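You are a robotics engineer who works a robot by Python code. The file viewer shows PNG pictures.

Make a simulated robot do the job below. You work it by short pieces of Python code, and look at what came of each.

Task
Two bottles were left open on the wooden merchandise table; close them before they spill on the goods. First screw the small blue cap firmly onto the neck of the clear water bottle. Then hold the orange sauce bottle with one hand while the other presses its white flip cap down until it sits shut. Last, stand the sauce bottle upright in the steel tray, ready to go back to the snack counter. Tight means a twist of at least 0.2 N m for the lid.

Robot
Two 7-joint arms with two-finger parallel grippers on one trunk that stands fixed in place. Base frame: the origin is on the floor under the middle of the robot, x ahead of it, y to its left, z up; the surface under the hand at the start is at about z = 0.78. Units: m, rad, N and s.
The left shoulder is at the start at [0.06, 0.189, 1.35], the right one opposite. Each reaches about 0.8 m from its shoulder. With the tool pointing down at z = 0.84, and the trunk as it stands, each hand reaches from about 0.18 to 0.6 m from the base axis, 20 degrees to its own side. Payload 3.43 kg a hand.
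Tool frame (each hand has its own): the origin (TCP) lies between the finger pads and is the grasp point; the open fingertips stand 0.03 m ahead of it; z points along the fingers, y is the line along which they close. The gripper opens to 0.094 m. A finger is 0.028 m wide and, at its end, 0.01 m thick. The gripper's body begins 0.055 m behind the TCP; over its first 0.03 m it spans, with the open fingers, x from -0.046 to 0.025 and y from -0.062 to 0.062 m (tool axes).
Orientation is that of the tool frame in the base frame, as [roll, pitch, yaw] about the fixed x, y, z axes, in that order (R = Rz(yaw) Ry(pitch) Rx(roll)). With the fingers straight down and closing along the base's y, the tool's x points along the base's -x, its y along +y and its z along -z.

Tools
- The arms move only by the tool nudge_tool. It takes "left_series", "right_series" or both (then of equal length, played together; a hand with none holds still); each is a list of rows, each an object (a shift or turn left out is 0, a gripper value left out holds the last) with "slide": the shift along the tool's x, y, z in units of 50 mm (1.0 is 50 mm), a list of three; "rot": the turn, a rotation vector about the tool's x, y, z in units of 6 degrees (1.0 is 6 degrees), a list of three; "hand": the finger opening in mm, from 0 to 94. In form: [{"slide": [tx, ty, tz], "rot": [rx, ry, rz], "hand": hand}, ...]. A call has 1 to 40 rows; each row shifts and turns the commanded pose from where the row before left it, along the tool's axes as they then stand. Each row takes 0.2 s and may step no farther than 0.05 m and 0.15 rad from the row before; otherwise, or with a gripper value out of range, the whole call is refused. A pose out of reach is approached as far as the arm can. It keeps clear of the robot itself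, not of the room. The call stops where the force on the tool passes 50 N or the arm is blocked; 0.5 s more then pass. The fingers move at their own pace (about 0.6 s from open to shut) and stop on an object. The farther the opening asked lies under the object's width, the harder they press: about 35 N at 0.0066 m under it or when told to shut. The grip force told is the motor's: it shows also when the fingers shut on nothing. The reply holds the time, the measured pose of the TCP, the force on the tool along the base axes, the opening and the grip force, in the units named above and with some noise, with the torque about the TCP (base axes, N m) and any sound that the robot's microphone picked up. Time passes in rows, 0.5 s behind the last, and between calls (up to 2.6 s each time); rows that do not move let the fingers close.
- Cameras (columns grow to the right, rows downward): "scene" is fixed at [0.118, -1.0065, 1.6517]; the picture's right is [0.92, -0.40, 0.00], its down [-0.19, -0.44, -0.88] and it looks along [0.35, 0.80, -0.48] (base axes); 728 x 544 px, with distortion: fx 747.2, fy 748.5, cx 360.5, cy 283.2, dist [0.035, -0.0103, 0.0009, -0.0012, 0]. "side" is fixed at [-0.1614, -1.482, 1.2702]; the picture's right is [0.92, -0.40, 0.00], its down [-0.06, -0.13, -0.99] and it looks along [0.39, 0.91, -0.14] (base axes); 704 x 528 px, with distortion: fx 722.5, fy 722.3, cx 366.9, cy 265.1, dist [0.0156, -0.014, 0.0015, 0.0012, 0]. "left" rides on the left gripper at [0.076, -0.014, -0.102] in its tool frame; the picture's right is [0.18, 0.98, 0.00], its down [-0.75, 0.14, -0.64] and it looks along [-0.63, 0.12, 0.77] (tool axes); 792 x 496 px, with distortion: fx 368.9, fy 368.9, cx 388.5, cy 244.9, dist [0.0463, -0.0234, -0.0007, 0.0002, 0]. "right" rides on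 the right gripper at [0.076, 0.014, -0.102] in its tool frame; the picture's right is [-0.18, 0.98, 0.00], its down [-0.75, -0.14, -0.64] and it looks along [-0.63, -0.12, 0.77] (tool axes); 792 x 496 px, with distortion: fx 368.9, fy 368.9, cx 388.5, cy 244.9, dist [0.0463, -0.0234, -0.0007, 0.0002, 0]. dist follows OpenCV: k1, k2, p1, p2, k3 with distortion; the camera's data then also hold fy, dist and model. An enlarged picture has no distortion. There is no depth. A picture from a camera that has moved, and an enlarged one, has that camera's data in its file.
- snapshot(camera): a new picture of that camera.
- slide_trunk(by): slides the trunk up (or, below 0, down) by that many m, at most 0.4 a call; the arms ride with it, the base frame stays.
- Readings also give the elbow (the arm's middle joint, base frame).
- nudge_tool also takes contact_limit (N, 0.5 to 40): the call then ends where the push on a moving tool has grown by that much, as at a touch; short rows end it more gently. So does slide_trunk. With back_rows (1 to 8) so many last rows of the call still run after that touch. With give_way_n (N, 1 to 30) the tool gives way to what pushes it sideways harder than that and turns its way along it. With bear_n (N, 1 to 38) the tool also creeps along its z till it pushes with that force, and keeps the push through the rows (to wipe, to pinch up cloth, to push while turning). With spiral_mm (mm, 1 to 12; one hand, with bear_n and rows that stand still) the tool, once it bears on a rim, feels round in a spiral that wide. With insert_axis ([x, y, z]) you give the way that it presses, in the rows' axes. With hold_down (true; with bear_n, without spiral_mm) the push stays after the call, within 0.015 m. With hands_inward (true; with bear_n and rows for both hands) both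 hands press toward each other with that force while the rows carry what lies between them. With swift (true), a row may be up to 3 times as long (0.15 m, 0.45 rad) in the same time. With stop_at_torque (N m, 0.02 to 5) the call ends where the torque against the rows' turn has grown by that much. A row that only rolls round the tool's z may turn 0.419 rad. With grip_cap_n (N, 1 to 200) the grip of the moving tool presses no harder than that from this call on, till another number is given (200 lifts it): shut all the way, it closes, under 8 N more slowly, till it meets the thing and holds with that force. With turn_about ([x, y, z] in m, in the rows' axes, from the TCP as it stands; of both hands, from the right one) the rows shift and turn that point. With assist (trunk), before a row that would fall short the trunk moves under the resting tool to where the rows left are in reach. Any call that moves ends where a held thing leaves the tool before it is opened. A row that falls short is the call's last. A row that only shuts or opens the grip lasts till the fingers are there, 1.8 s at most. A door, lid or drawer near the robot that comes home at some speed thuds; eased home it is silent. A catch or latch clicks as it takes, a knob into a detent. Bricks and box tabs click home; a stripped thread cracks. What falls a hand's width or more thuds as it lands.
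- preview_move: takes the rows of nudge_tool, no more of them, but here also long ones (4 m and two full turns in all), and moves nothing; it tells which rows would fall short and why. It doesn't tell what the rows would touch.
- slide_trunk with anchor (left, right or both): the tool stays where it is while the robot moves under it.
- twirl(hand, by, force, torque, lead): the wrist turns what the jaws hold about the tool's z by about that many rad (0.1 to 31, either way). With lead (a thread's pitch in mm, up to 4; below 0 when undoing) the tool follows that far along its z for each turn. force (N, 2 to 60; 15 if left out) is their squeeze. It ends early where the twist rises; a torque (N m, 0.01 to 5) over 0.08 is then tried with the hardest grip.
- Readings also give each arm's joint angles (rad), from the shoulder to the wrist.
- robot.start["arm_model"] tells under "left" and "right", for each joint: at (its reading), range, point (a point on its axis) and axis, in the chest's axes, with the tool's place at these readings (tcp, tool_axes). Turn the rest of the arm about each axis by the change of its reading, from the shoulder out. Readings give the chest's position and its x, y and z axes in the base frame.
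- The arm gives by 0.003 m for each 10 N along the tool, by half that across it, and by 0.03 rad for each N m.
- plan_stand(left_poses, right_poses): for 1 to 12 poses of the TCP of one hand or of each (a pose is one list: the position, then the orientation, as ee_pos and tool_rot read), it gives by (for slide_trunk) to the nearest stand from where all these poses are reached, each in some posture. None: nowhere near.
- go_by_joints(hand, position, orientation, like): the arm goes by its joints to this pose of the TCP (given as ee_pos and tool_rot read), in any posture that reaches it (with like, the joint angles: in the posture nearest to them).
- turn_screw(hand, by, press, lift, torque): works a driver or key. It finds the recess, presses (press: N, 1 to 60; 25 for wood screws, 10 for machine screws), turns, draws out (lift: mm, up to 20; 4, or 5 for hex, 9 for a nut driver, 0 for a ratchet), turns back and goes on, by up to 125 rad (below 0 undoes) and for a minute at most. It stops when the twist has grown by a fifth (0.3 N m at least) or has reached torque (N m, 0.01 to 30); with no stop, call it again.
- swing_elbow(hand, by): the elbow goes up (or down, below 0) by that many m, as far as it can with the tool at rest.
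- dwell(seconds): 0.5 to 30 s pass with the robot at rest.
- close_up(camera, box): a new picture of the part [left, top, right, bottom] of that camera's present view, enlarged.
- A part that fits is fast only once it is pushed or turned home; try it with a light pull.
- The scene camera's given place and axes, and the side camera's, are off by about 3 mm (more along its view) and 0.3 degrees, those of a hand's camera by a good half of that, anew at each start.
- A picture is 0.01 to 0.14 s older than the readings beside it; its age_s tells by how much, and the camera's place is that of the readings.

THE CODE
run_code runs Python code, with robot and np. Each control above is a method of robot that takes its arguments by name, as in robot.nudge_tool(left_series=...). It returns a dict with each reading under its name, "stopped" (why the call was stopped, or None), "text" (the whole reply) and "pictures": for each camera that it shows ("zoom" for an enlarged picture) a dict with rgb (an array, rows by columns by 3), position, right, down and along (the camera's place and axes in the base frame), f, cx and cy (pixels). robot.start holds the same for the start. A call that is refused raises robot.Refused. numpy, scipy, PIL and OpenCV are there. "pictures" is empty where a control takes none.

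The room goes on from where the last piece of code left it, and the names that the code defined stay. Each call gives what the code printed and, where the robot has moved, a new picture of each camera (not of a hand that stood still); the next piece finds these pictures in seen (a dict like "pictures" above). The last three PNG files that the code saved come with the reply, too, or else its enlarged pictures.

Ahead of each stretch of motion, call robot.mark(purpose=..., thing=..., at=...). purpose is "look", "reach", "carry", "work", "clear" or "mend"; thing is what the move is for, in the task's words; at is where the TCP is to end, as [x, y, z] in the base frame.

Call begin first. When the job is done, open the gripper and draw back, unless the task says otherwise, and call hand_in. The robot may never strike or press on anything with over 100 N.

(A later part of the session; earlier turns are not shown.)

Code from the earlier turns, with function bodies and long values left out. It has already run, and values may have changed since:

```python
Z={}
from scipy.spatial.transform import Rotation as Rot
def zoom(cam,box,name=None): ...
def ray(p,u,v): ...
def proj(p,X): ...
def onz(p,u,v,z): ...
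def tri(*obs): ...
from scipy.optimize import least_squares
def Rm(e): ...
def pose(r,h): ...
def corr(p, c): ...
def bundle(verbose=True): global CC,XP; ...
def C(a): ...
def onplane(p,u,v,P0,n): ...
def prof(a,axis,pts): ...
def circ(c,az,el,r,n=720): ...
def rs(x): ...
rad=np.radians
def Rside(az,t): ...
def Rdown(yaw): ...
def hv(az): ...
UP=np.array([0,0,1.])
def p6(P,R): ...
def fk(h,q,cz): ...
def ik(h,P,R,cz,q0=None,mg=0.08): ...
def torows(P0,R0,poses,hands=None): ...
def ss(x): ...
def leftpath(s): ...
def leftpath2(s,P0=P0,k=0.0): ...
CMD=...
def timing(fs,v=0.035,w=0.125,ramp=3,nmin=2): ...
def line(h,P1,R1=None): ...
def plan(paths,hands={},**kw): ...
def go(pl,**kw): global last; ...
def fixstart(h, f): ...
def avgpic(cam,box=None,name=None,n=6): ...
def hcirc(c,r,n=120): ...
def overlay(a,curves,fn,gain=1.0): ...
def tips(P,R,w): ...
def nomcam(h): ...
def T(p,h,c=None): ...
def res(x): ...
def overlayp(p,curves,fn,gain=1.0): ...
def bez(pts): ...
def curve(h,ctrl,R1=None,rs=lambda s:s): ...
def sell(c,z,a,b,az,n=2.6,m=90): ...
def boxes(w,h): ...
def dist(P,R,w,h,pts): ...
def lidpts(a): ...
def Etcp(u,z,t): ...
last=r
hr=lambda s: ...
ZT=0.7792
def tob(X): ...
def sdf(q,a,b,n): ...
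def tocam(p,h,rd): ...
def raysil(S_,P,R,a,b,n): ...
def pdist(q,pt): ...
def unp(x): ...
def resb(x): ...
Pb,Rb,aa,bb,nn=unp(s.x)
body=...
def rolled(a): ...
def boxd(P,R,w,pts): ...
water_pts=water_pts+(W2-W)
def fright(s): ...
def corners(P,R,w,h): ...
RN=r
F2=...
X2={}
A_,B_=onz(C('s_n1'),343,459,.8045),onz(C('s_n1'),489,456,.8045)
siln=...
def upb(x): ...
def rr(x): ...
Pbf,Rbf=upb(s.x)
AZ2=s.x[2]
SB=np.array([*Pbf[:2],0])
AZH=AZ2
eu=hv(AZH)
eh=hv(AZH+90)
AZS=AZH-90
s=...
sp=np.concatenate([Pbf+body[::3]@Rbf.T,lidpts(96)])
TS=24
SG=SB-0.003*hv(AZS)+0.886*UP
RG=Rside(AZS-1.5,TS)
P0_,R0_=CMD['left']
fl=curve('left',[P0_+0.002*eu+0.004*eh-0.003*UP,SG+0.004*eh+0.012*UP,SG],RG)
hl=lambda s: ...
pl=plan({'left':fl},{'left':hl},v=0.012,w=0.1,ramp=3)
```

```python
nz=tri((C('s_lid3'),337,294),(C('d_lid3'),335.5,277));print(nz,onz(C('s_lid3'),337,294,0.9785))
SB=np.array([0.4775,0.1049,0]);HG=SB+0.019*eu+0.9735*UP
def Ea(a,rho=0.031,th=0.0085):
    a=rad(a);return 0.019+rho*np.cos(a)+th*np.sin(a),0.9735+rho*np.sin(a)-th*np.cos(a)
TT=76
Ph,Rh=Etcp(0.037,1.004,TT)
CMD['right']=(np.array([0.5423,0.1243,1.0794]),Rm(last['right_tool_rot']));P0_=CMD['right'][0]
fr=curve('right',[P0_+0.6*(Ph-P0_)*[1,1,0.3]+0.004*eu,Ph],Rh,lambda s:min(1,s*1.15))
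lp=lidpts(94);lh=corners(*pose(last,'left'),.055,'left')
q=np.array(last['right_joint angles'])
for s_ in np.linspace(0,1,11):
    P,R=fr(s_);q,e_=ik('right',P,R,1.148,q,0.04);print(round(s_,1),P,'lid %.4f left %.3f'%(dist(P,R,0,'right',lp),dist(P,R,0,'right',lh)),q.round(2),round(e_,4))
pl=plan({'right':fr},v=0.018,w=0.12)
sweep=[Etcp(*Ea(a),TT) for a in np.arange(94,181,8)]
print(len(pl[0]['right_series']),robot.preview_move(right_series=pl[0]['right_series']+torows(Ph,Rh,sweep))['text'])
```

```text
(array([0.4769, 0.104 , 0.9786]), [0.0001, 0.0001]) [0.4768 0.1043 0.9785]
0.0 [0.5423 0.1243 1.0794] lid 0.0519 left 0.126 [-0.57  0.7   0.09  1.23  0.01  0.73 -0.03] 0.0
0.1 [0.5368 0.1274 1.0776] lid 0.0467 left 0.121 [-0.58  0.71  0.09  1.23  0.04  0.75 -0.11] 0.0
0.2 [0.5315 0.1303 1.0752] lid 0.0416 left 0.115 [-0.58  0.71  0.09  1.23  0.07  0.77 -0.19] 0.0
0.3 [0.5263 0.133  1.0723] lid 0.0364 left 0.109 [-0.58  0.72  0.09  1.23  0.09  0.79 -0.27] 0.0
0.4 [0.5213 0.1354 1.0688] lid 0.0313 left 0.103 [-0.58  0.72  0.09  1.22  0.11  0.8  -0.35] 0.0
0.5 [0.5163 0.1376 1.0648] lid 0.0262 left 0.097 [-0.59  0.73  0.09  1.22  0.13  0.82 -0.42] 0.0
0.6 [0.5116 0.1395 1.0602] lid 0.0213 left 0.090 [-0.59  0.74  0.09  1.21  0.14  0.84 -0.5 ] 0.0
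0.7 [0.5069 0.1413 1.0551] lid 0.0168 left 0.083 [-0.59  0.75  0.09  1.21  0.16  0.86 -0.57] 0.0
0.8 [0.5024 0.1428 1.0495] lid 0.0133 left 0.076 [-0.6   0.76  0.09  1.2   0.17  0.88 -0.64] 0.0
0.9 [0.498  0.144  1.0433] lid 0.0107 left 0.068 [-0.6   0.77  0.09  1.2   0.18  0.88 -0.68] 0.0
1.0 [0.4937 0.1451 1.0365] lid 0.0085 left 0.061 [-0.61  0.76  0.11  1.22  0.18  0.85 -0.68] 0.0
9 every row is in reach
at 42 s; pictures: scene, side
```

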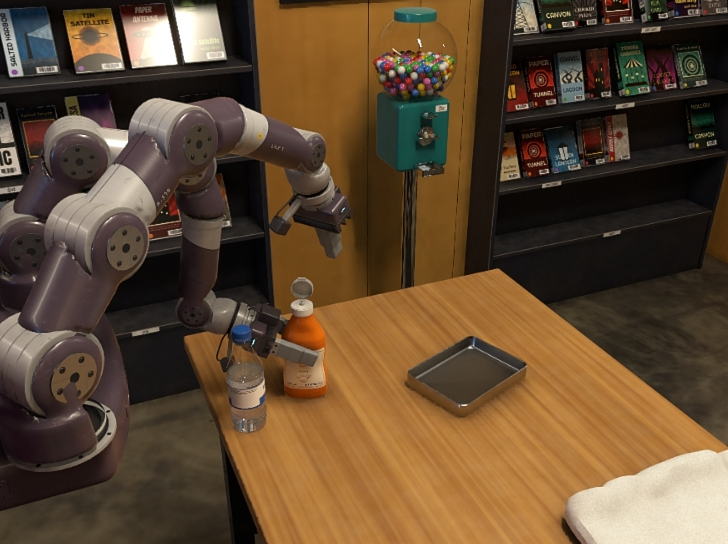

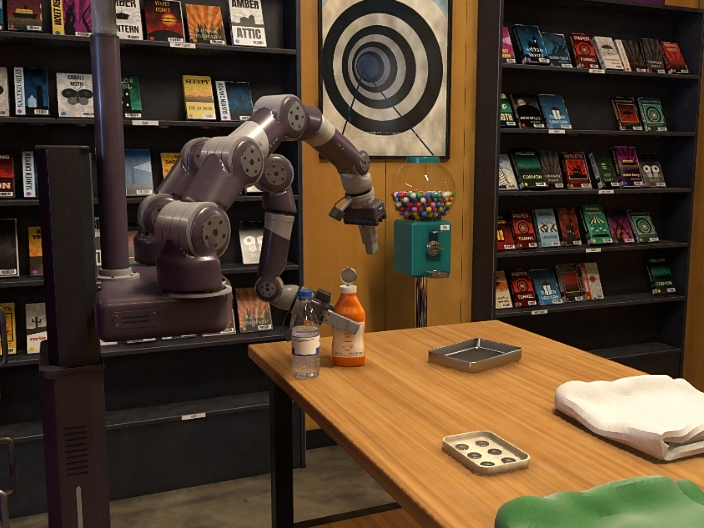

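```python
robot.mark(purpose='reach',thing='white flip cap',at=[float(v) for v in Ph])
r=go(pl)
SB=np.array([0.4770,0.1043,0]);HG=SB+0.019*eu+0.9735*UP
zoom('right',[250,70,530,245],'r_k');P,R=pose(r,'right')
lp=lidpts(94)
overlayp(tocam(Z['r_k'],'right',r),[lp[:40],lp[40:80],hcirc(SB+0.9728*UP,0.02)],'a.png',1.2)
```

```text
clock: 44.7
left_ee_pos: [0.4738, 0.1056, 0.8878]
left_tool_rot: [3.127, 1.154, 2.717]
left_contact_force: [-0.4, 0.0, 2.7]
left_ft_torque: [-0.18, 0.06, 0.04]
left_gripper_width: 0.0549
left_finger_force: 14.3
left_joint angles: [-0.038, 0.618, 0.948, 1.742, -0.347, -1.311, -0.07]
left_elbow: [0.3111, 0.1811, 1.2444]
right_ee_pos: [0.4928, 0.1455, 1.036]
right_tool_rot: [-3.141, 0.247, -1.95]
right_contact_force: [-0.7, -0.4, -0.3]
right_ft_torque: [0.04, -0.04, 0.03]
right_gripper_width: 0.0002
right_finger_force: 27.1
right_joint angles: [-0.606, 0.749, 0.12, 1.229, 0.18, 0.843, -0.689]
right_elbow: [0.2647, -0.045, 1.342]
right joints allow a turn about the tool's z of: [3.665, -2.269]
trunk travel left (down, up): [-0.721, 0.269]
chest position: [0.0008, 0.001, 1.1479]
chest axes: [[1.0, 0.0, -0.0016], [0.0, 1.0, -0.0007], [0.0016, 0.0007, 1.0]]
stopped None
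right err mm [-0.9  0.4 -0.5] rot [ 0.0022 -0.0015  0.005 ]
at 45 s; pictures: scene, right, side, a.png
```

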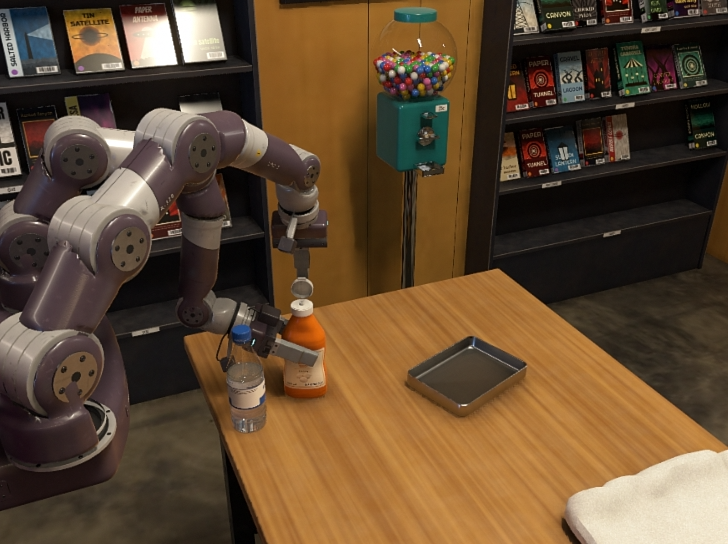

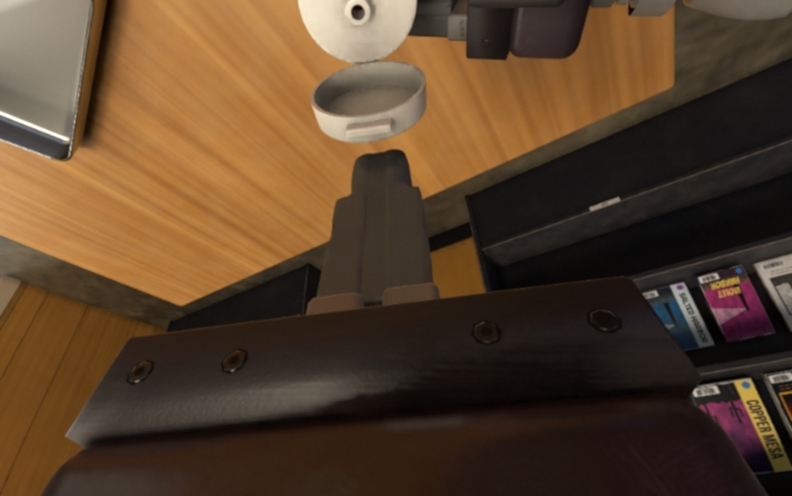

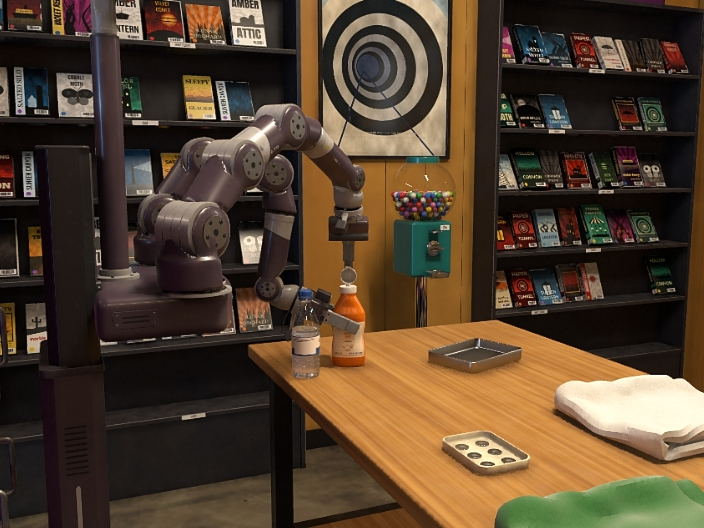

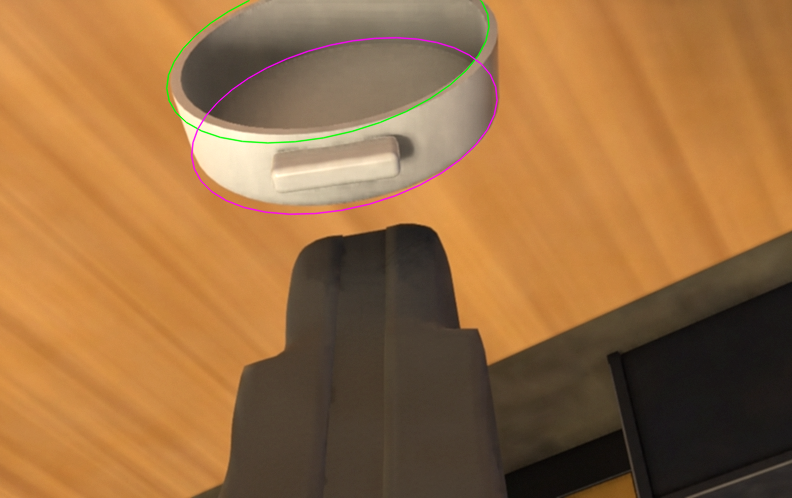

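```python
pts=[(0.0335,1.0043),(0.029,1.0047)]+[Ea(a,0.0315,0.0095) for a in np.arange(98,171,8)]
u_end=-0.0118
pts+=[(u_end,z) for z in np.arange(0.9855,0.9735,-0.0013)]
n1=12
ps=[Etcp(u,z,TT+5*min(1,(i+1)/n1)) for i,(u,z) in enumerate(pts)]
print(np.array(pts))
rows=torows(*CMD['right'],ps);pv=robot.preview_move(right_series=rows)['text'];print(pv)
if 'every row' in pv:
    robot.mark(purpose='work',thing='white flip cap',at=[float(v) for v in Etcp(u_end,0.982,81)[0]])
    r=go(({'right_series':rows},{'right':ps[-1]}),contact_limit=20)
    P,R=pose(r,'right');E=P+R@[.014,0,.03];print('E',(E-SB)@eu,(E-SB)@eh,E[2])
    zoom('scene',[260,268,350,330],'s_lid4');zoom('side',[310,255,390,310],'d_lid4');zoom('right',[250,70,530,245],'r_k2')
```

```text
[[ 0.0335  1.0043]
 [ 0.029   1.0047]
 [ 0.024   1.006 ]
 [ 0.0194  1.0064]
 [ 0.0149  1.0061]
 [ 0.0104  1.0052]
 [ 0.006   1.0037]
 [ 0.0019  1.0016]
 [-0.0018  0.999 ]
 [-0.0051  0.9958]
 [-0.008   0.9923]
 [-0.0104  0.9883]
 [-0.0118  0.9855]
 [-0.0118  0.9842]
 [-0.0118  0.9829]
 [-0.0118  0.9816]
 [-0.0118  0.9803]
 [-0.0118  0.979 ]
 [-0.0118  0.9777]
 [-0.0118  0.9764]
 [-0.0118  0.9751]
 [-0.0118  0.9738]]
every row is in reach
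clock: 49.6
left_ee_pos: [0.4742, 0.1063, 0.8889]
left_tool_rot: [3.139, 1.153, 2.727]
left_contact_force: [-0.2, 0.1, 1.8]
left_ft_torque: [-0.14, -0.02, 0.0]
left_gripper_width: 0.0549
left_finger_force: 14.2
left_joint angles: [-0.033, 0.62, 0.946, 1.74, -0.354, -1.307, -0.065]
left_elbow: [0.3124, 0.1794, 1.2444]
right_ee_pos: [0.4782, 0.1016, 1.0169]
right_tool_rot: [-3.137, 0.16, -1.951]
right_contact_force: [-0.2, 0.0, 4.3]
right_ft_torque: [-0.04, 0.02, 0.01]
right_gripper_width: 0.0002
right_finger_force: 27.5
right_joint angles: [-0.572, 0.67, 0.178, 1.356, 0.122, 0.806, -0.696]
right_elbow: [0.2621, -0.0568, 1.3494]
right joints allow a turn about the tool's z of: [3.665, -2.269]
trunk travel left (down, up): [-0.722, 0.268]
chest position: [0.0012, 0.0004, 1.1488]
chest axes: [[1.0, 0.0, -0.0012], [0.0, 1.0, -0.0007], [0.0012, 0.0007, 1.0]]
heard: click
stopped in row 22 (right hand): the force on the tool changed by as much as was asked; the commanded pose now lies on the row's line, as far along as the tool got
stopped stopped in row 22 (right hand): the force on the tool changed by as much as was asked; the commanded pose now lies on the row's line, as far along as the tool got
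right err mm [ 2.2 -0.2 11.3] rot [ 0.001  -0.0053  0.0034]
E -0.011094126715730804 -0.0022999896551851983 0.985053038951466
at 50 s; pictures: scene, right, side, 140_zoom.png, 141_zoom.png, 142_zoom.png
```

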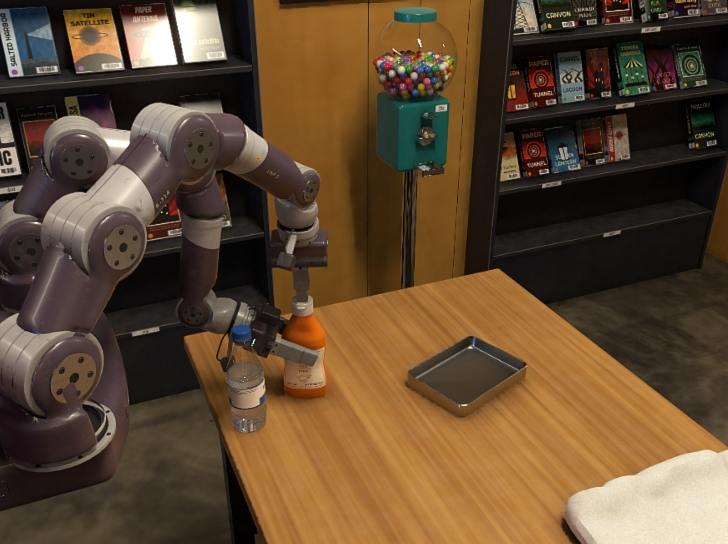

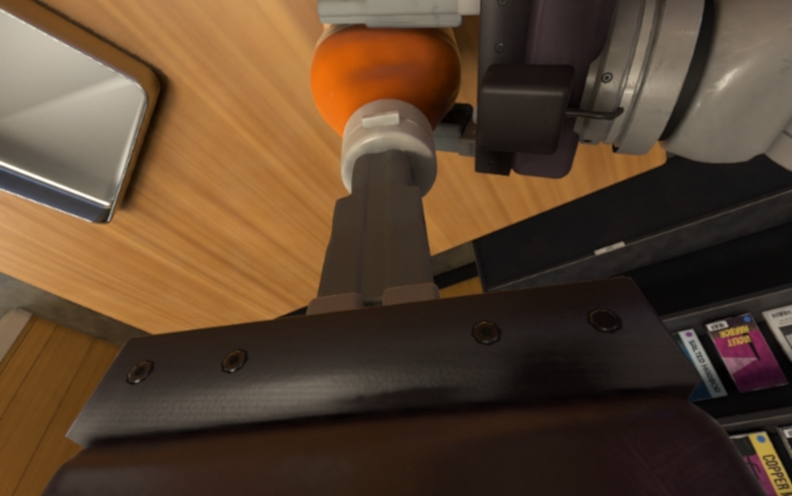

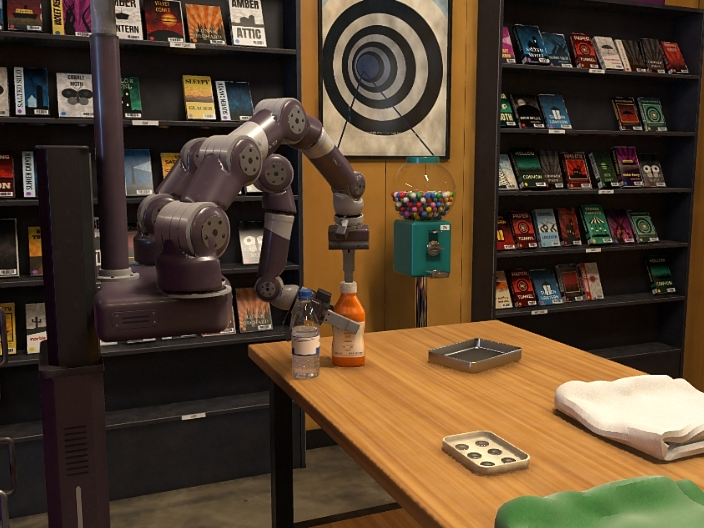

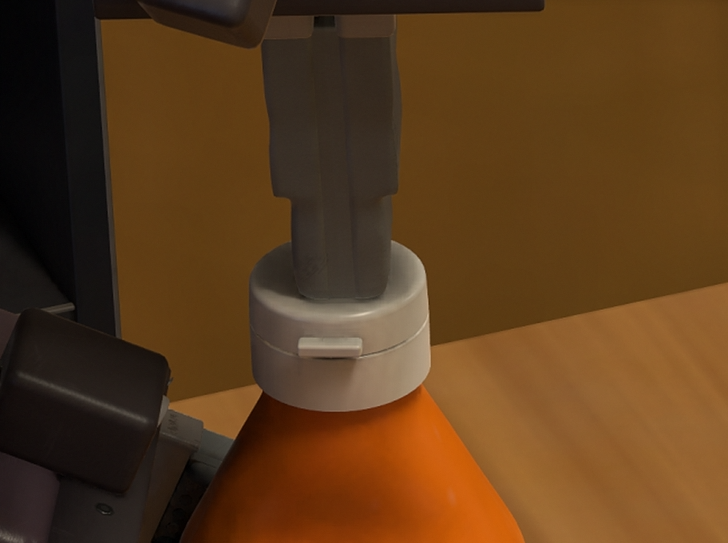

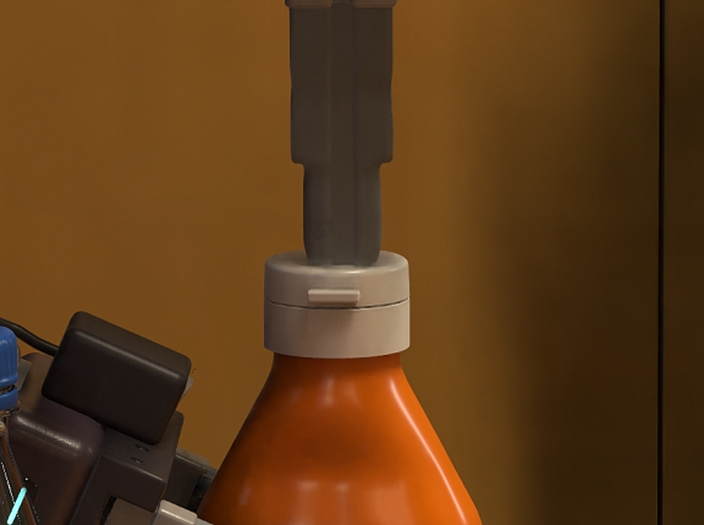

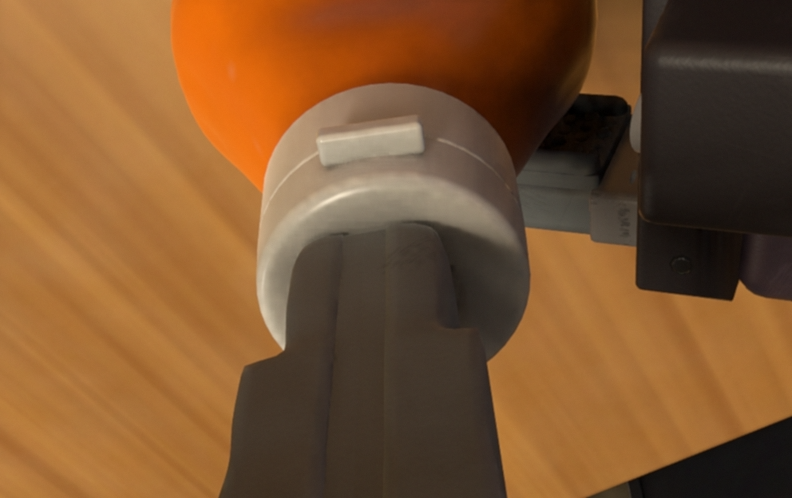

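```python
CMD['right']=pose(last,'right');P0_=CMD['right'][0]
PARK=np.array([0.42,-0.15,1.07])
fr=curve('right',[P0_+0.05*UP,[0.46,0.03,1.07],PARK],Rside(20,80),lambda s:s**1.5)
pl=plan({'right':fr},{'right':lambda s:94*ss((s-0.3)/0.6)},v=0.035,w=0.13);pv=robot.preview_move(**pl[0])['text'];print(len(pl[0]['right_series']),pv)
if 'every row' in pv:
    robot.mark(purpose='clear',thing='white flip cap',at=[float(v) for v in PARK])
    r=go(pl)
    zoom('side',[310,255,390,310],'d_lid5');zoom('scene',[395,320,535,425],'s_tray2')
```

```text
12 every row is in reach
clock: 52.4
left_ee_pos: [0.4742, 0.1063, 0.888]
left_tool_rot: [3.128, 1.152, 2.72]
left_contact_force: [-1.4, 0.4, 0.0]
left_ft_torque: [-0.01, 0.02, -0.03]
left_gripper_width: 0.0549
left_finger_force: 14.5
left_joint angles: [-0.035, 0.62, 0.946, 1.738, -0.351, -1.307, -0.068]
left_elbow: [0.3124, 0.1794, 1.2444]
right_ee_pos: [0.417, -0.1497, 1.0688]
right_tool_rot: [3.139, 0.168, -2.793]
right_contact_force: [-0.2, -0.3, -0.1]
right_ft_torque: [0.0, -0.03, -0.04]
right_gripper_width: 0.0942
right_finger_force: 0.1
right_joint angles: [-0.08, 0.096, 0.311, 1.951, 0.08, 0.62, -0.33]
right_elbow: [0.1701, -0.1793, 1.4405]
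right joints allow a turn about the tool's z of: [3.316, -2.618]
trunk travel left (down, up): [-0.722, 0.268]
chest position: [0.0026, 0.0009, 1.1494]
chest axes: [[1.0, 0.0, -0.0014], [0.0, 1.0, -0.0002], [0.0014, 0.0002, 1.0]]
stopped None
right err mm [-3.   0.3 -1.2] rot [ 0.0002  0.007  -0.    ]
at 52 s; pictures: scene, right, side, 146_zoom.png, 147_zoom.png
```

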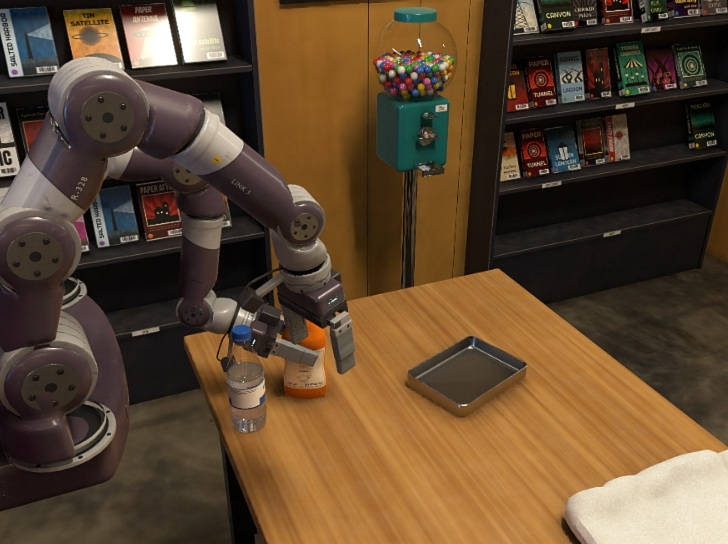

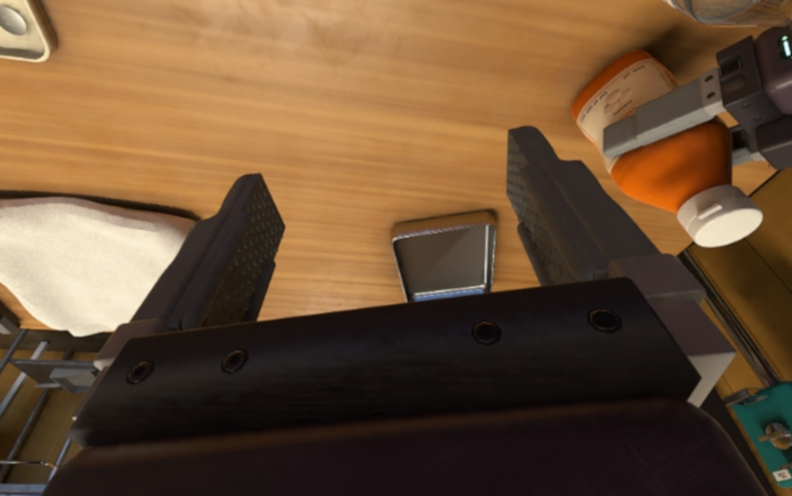

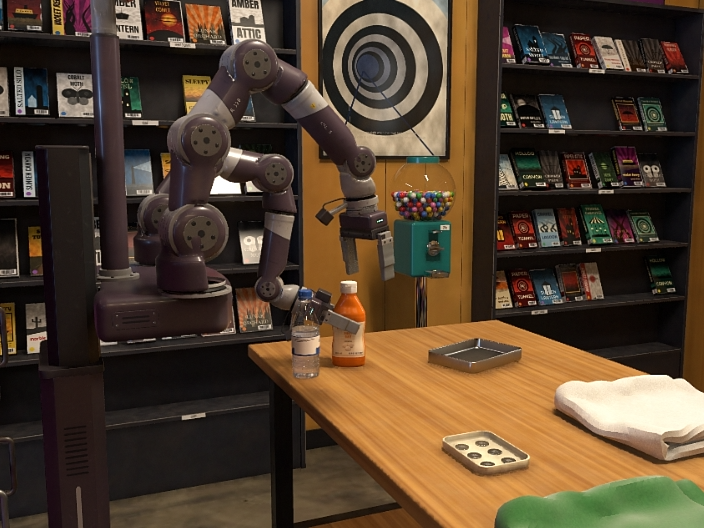

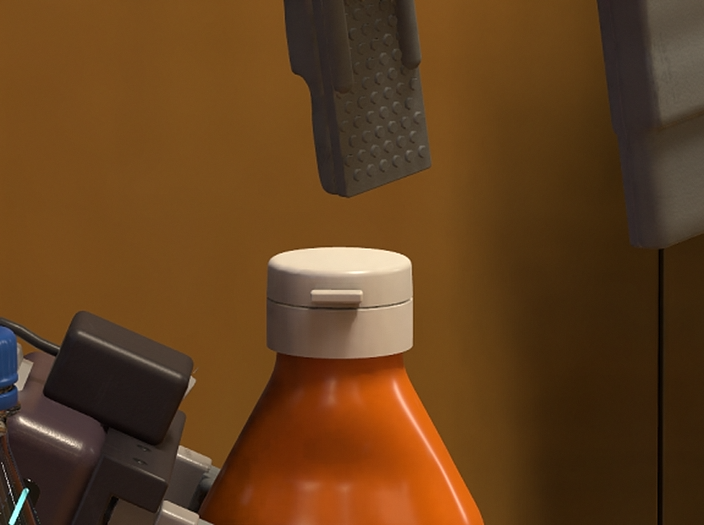

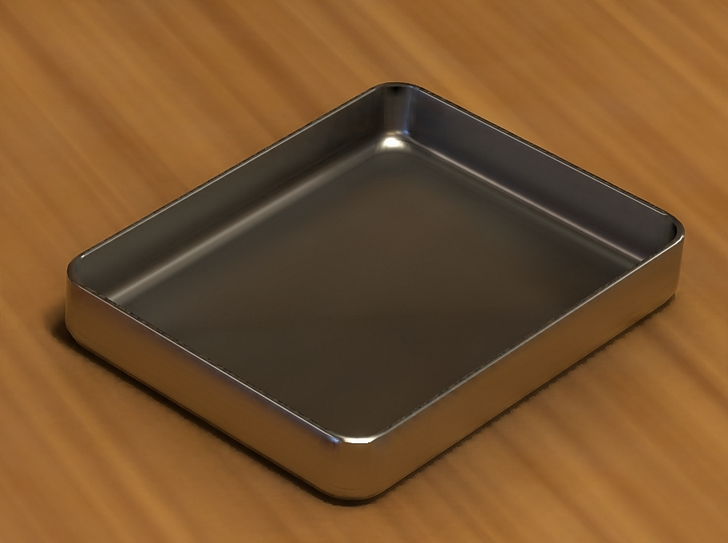

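```python
CMD['left']=pose(last,'left');PG,RG=CMD['left']
off=RG.T@(np.array([0.4778,0.1052,ZT])-PG)
RT=Rot.from_rotvec([0,0,rad(4)]).as_matrix()@RG
TB=np.array([0.773,0.010,ZT]);PT_=TB-RT@off;print(PT_)
fl=curve('left',[PG+0.05*UP+0.002*eu,PG+0.07*UP+0.25*(PT_-PG)+0.005*eu,PT_+0.064*UP-0.2*(PT_-PG),PT_+0.047*UP],RT,lambda s:s*s)
for s_ in np.linspace(0,1,11):
    P,R=fl(s_);print(P+R@off,round(dist(P,R,.055,'left',water_pts),4))
pl=plan({'left':fl},{'left':0},v=0.028,ramp=4);pl[0]['left_series']=[{'hand':0}]+pl[0]['left_series']
pv=robot.preview_move(left_series=pl[0]['left_series']+torows(*fl(1),[(PT_-0.004*UP,RT)]))['text'];print(len(pl[0]['left_series']),pv)
if 'every row' in pv:
    robot.mark(purpose='carry',thing='orange sauce bottle',at=[float(v) for v in PT_+0.047*UP])
    r=go(pl,grip_cap_n=22)
    zoom('scene',[370,250,570,425],'s_t3');zoom('side',[390,245,570,385],'d_t3')
```

```text
[0.7693 0.0108 0.888 ]
[0.4778 0.1052 0.7792] 0.0096
[0.4826 0.1045 0.7974] 0.017
[0.4962 0.1009 0.8121] 0.0256
[0.5184 0.0944 0.8235] 0.0343
[0.548  0.0851 0.8317] 0.0371
[0.5838 0.0735 0.8369] 0.0488
[0.6239 0.0602 0.8393] 0.0622
[0.666  0.046  0.8391] 0.0802
[0.7071 0.0321 0.8367] 0.1104
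[0.744  0.0196 0.8323] 0.1426
[0.773  0.01   0.8262] 0.1694
18 every row is in reach
clock: 57.1
left_ee_pos: [0.7695, 0.012, 0.9352]
left_tool_rot: [3.139, 1.154, 2.795]
left_contact_force: [0.1, 0.2, -6.3]
left_ft_torque: [0.04, 0.0, 0.01]
left_gripper_width: 0.0551
left_finger_force: 20.4
left_joint angles: [-0.211, 1.293, 0.206, 0.778, -0.401, -0.312, 0.33]
left_elbow: [0.3698, 0.1231, 1.1689]
right_ee_pos: [0.4175, -0.1501, 1.0684]
right_tool_rot: [3.141, 0.169, -2.792]
right_contact_force: [-0.1, 0.0, -0.8]
right_ft_torque: [0.0, 0.01, 0.02]
right_gripper_width: 0.0942
right_finger_force: 0.0
right_joint angles: [-0.082, 0.093, 0.312, 1.955, 0.079, 0.62, -0.328]
right_elbow: [0.1645, -0.18, 1.4375]
left joints allow a turn about the tool's z of: [4.363, -2.618]
trunk travel left (down, up): [-0.722, 0.268]
chest position: [0.0031, -0.0002, 1.1491]
chest axes: [[1.0, 0.0, -0.003], [0.0, 1.0, 0.0003], [0.003, -0.0003, 1.0]]
stopped None
left err mm [0.2 1.2 0.2] rot [-0.0049 -0.0004 -0.0049]
at 57 s; pictures: scene, left, side, 151_zoom.png, 152_zoom.png
```

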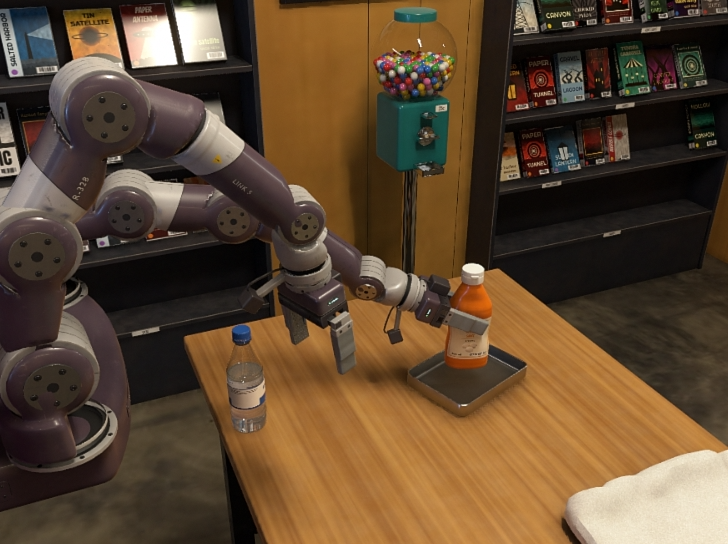

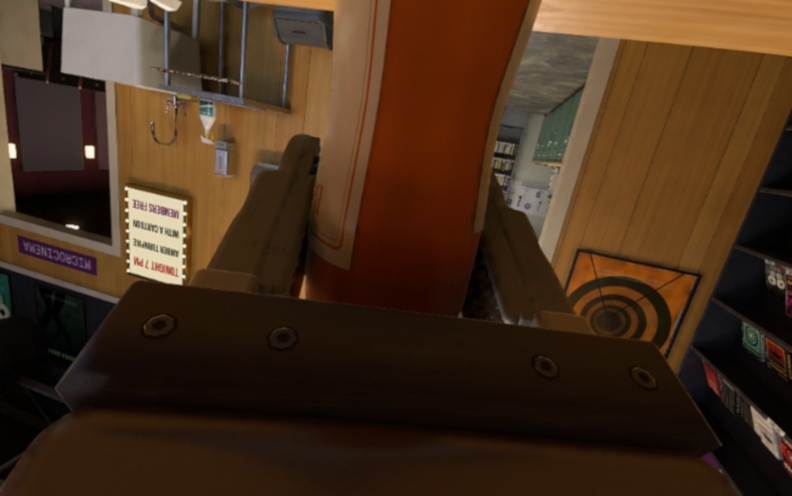

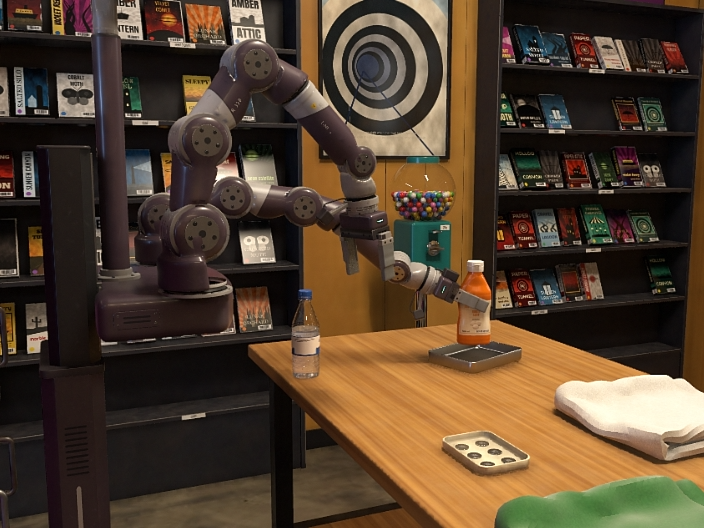

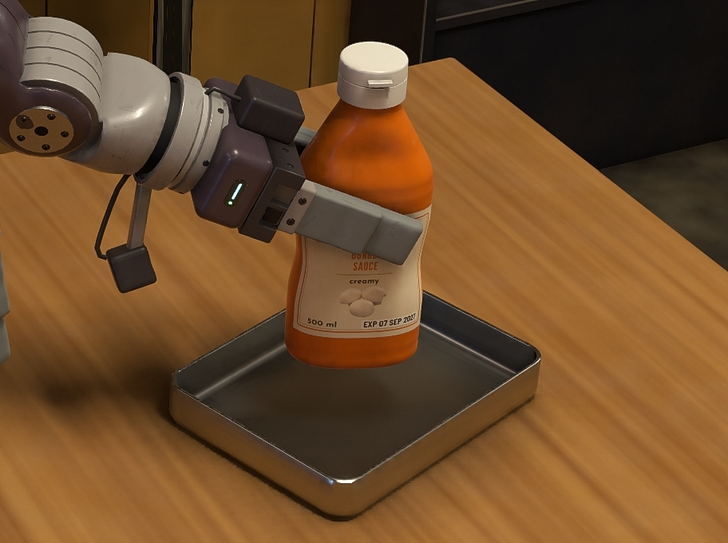

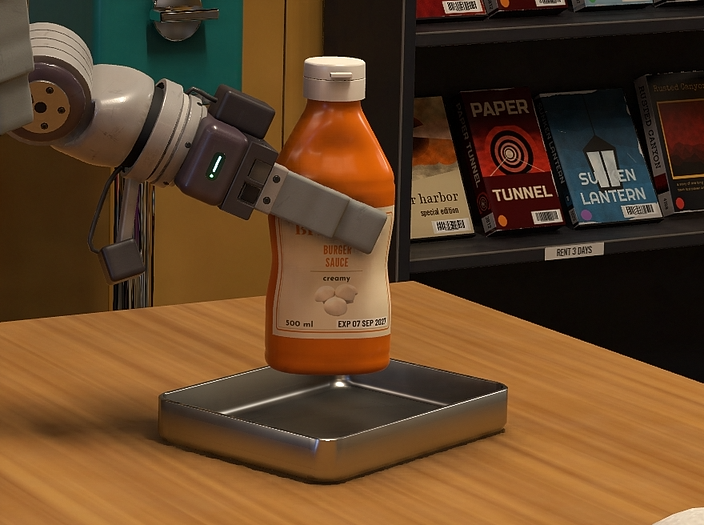

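```python
P0_,R0_=CMD['left']
dzs=np.cumsum([0.003]+[0.005]*6+[0.004,0.003,0.002]+[0.0012]*8)
ps=[(P0_-d*UP,R0_) for d in dzs]
robot.mark(purpose='carry',thing='orange sauce bottle',at=[float(v) for v in PT_+0.002*UP])
r=go(({'left_series':torows(P0_,R0_,ps)},{'left':ps[-1]}),contact_limit=6)
zoom('scene',[370,250,570,425],'s_t4');zoom('side',[390,245,570,385],'d_t4')
```

```text
clock: 60.5
left_ee_pos: [0.7683, 0.011, 0.8919]
left_tool_rot: [-3.141, 1.158, 2.799]
left_contact_force: [0.7, -0.3, -2.1]
left_ft_torque: [-0.08, -0.01, 0.01]
left_gripper_width: 0.0551
left_finger_force: 20.2
left_joint angles: [-0.211, 1.45, 0.168, 0.665, -0.4, -0.319, 0.328]
left_elbow: [0.3683, 0.1238, 1.125]
right_ee_pos: [0.4173, -0.1502, 1.0685]
right_tool_rot: [3.141, 0.169, -2.792]
right_contact_force: [0.3, -0.7, 1.1]
right_ft_torque: [0.01, 0.02, -0.01]
right_gripper_width: 0.0942
right_finger_force: 0.1
right_joint angles: [-0.082, 0.094, 0.312, 1.955, 0.079, 0.62, -0.328]
right_elbow: [0.1665, -0.1802, 1.4427]
left joints allow a turn about the tool's z of: [4.189, -2.618]
trunk travel left (down, up): [-0.722, 0.268]
chest position: [0.0021, -0.0014, 1.1483]
chest axes: [[1.0, 0.0, -0.0024], [0.0, 1.0, 0.0004], [0.0024, -0.0004, 1.0]]
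stopped in row 15 (left hand): the force on the tool changed by as much as was asked; the commanded pose now lies on the row's line, as far along as the tool got
stopped stopped in row 15 (left hand): the force on the tool changed by as much as was asked; the commanded pose now lies on the row's line, as far along as the tool got
left err mm [-1.   0.2  8.5] rot [-0.0074 -0.0037 -0.0038]
at 61 s; pictures: scene, left, side, 155_zoom.png, 156_zoom.png
```

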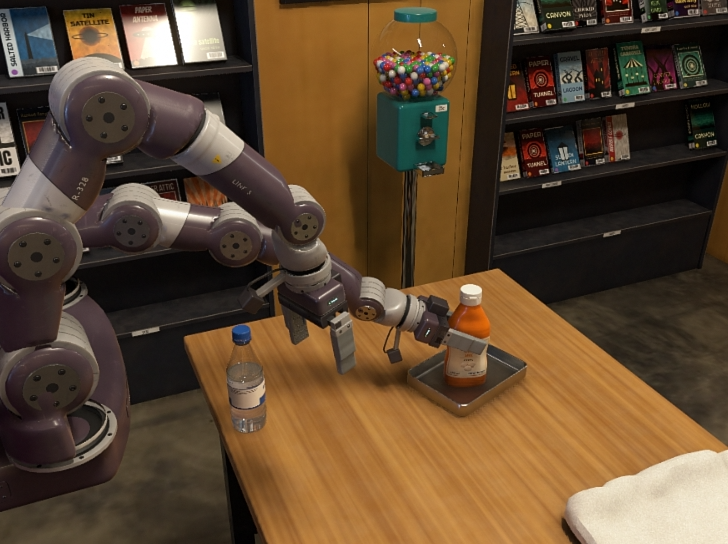

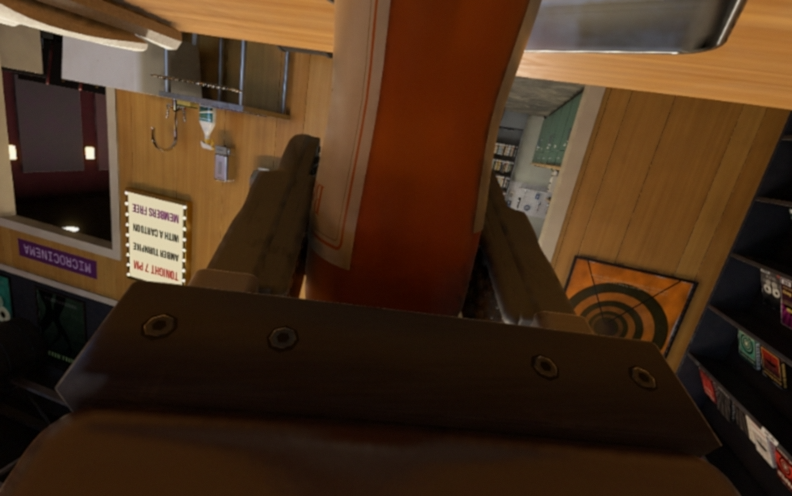

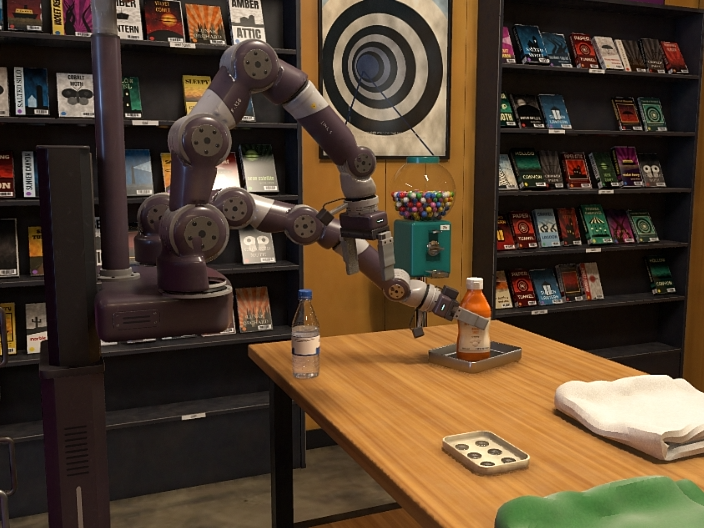

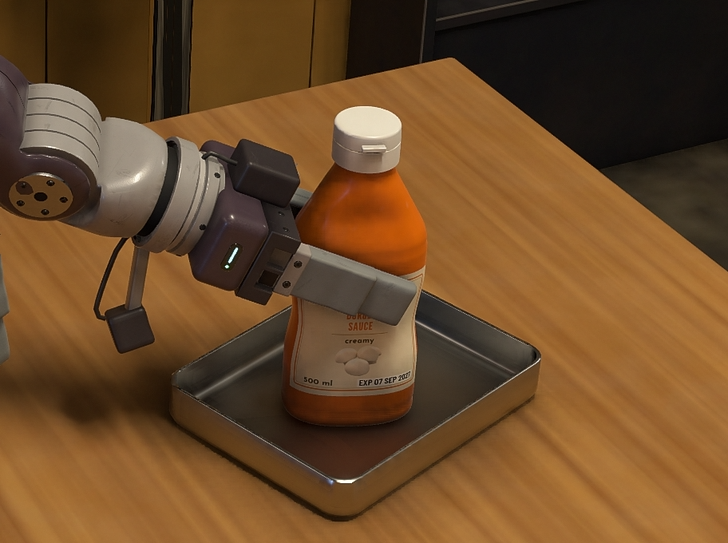

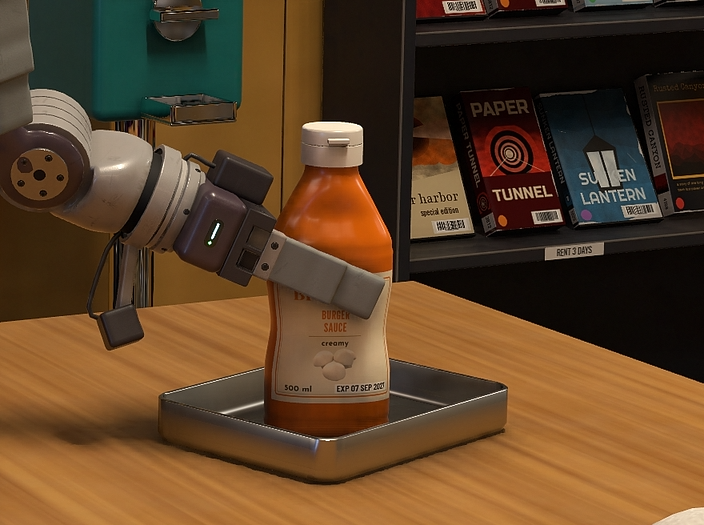

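```python
CMD['left']=pose(last,'left');P0_,R0_=CMD['left']
PE=P0_-0.125*R0_[:,2]+0.015*UP
pl=plan({'left':curve('left',[P0_-0.07*R0_[:,2],PE])},v=0.025,ramp=3);pv=robot.preview_move(**pl[0])['text'];print(pv)
if 'every row' in pv:
    robot.mark(purpose='clear',thing='orange sauce bottle',at=[float(v) for v in PE])
    pl[0]['left_series']=[{'hand':94}]+pl[0]['left_series']
    r=go(pl)
    zoom('scene',[370,250,570,425],'s_t5');zoom('side',[390,245,570,385],'d_t5');zoom('side',[240,278,380,385],'d_w6')
```

```text
every row is in reach
clock: 63.7
left_ee_pos: [0.6615, 0.0465, 0.9584]
left_tool_rot: [3.124, 1.155, 2.78]
left_contact_force: [0.2, -0.1, -0.4]
left_ft_torque: [-0.02, -0.01, 0.04]
left_gripper_width: 0.0937
left_finger_force: 0.0
left_joint angles: [-0.182, 0.761, 0.59, 1.3, -0.234, -0.675, 0.11]
left_elbow: [0.3261, 0.1376, 1.2659]
right_ee_pos: [0.4172, -0.15, 1.0686]
right_tool_rot: [3.141, 0.169, -2.792]
right_contact_force: [0.2, -0.1, 0.5]
right_ft_torque: [-0.01, -0.04, 0.0]
right_gripper_width: 0.0942
right_finger_force: 0.1
right_joint angles: [-0.08, 0.096, 0.311, 1.951, 0.079, 0.62, -0.328]
right_elbow: [0.1665, -0.1802, 1.4427]
left joints allow a turn about the tool's z of: [3.142, -2.793]
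trunk travel left (down, up): [-0.721, 0.269]
chest position: [0.0016, -0.0012, 1.1483]
chest axes: [[1.0, 0.0, -0.0019], [0.0, 1.0, 0.0002], [0.0019, -0.0002, 1.0]]
stopped None
left err mm [ 1.  -3.   1.4] rot [ 0.0079  0.0003 -0.0024]
at 64 s; pictures: scene, left, side, 160_zoom.png, 161_zoom.png, 162_zoom.png
```

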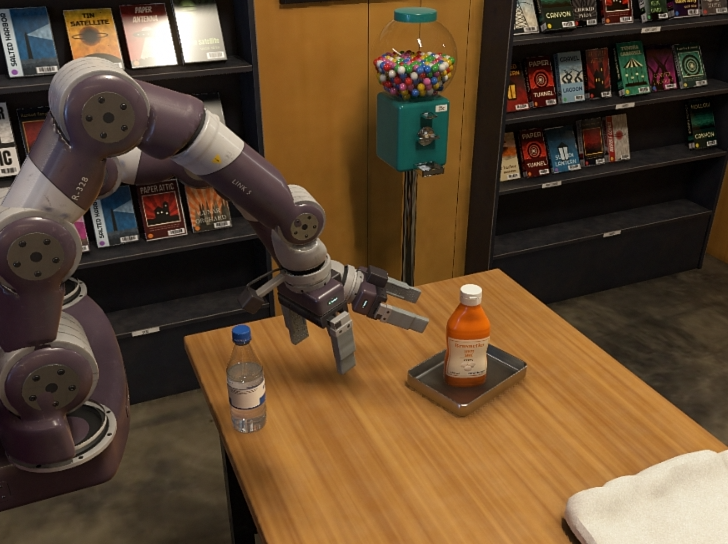

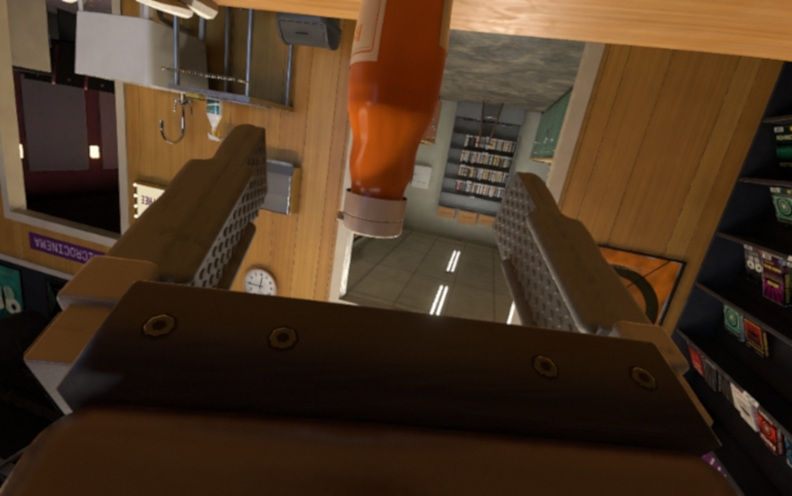

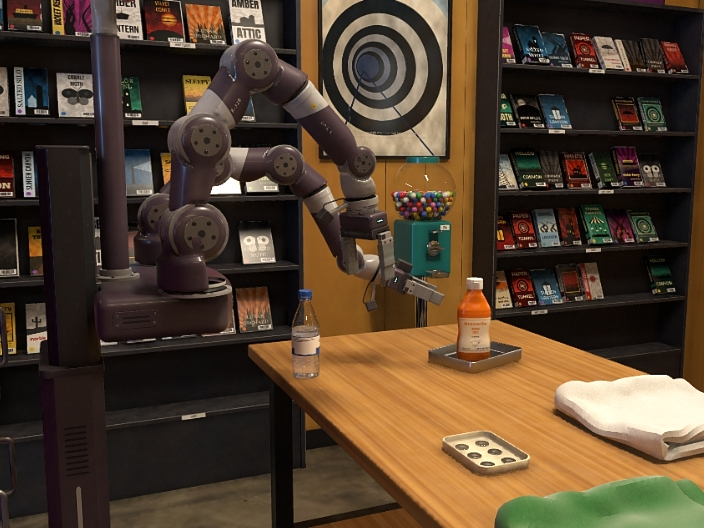

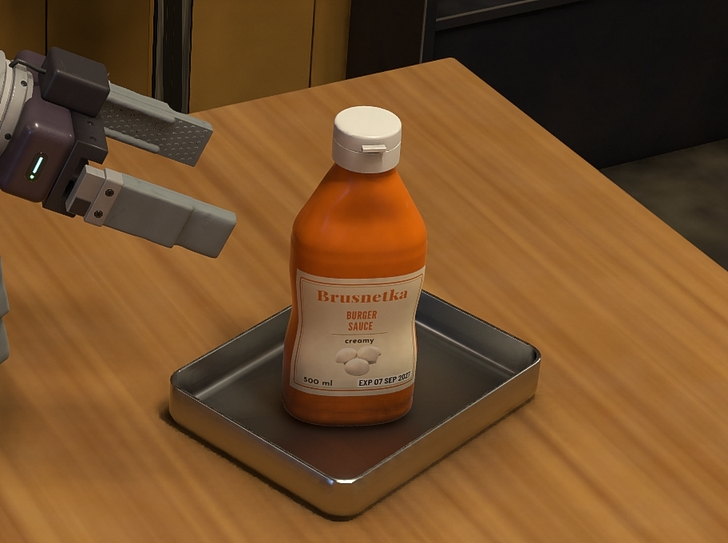

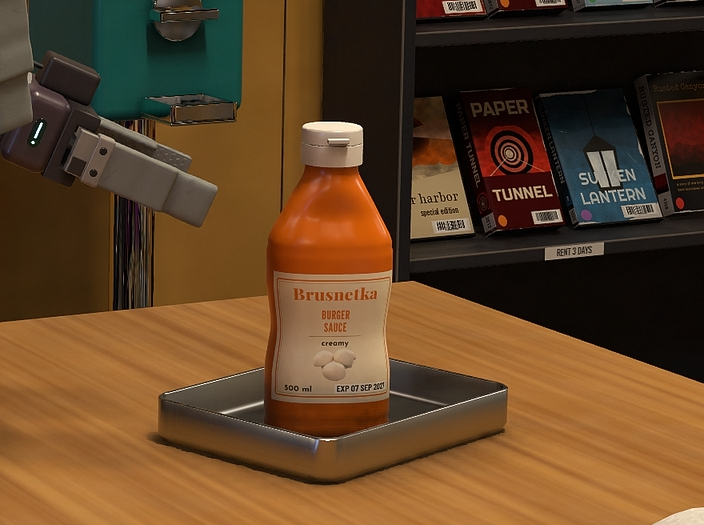

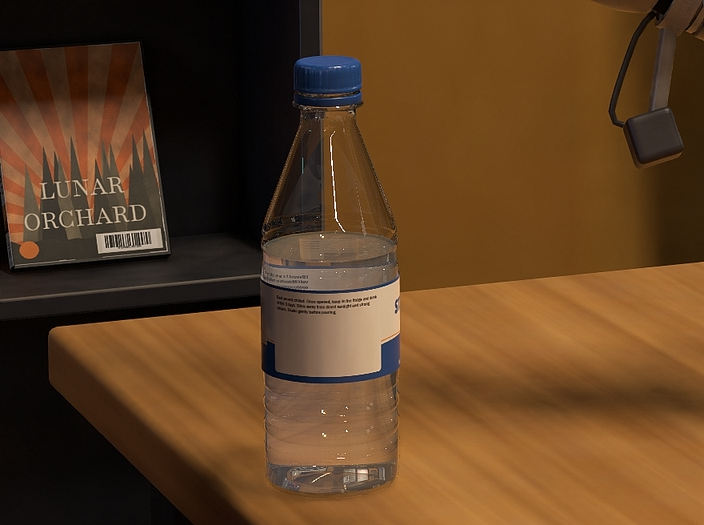

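```python
zoom('scene',[185,290,425,450],'s_end');zoom('side',[255,300,445,410],'d_end')
```

```text
at 64 s; pictures: 164_zoom.png, 165_zoom.png
```

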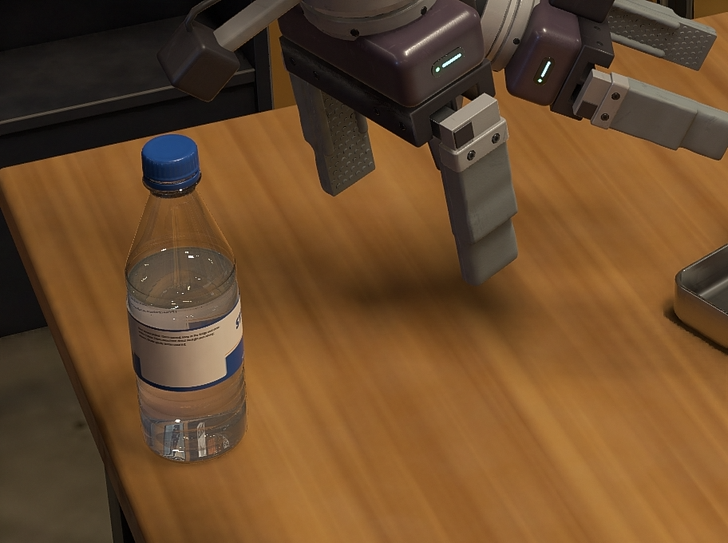

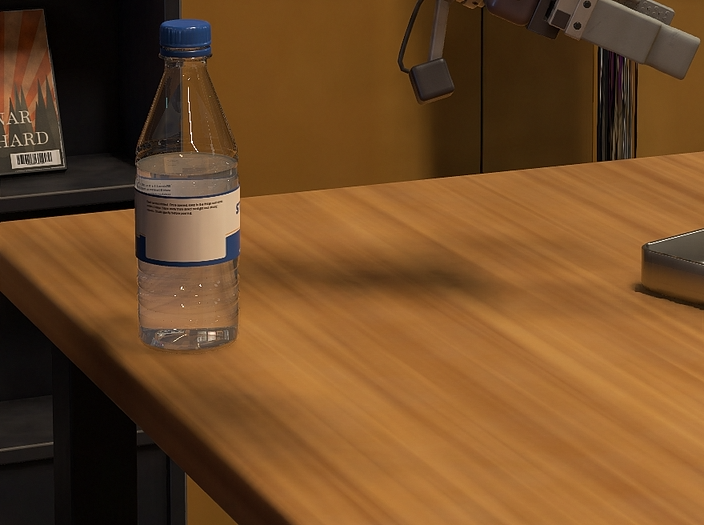

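Request:
hand_in()

```text
Handed in.
```

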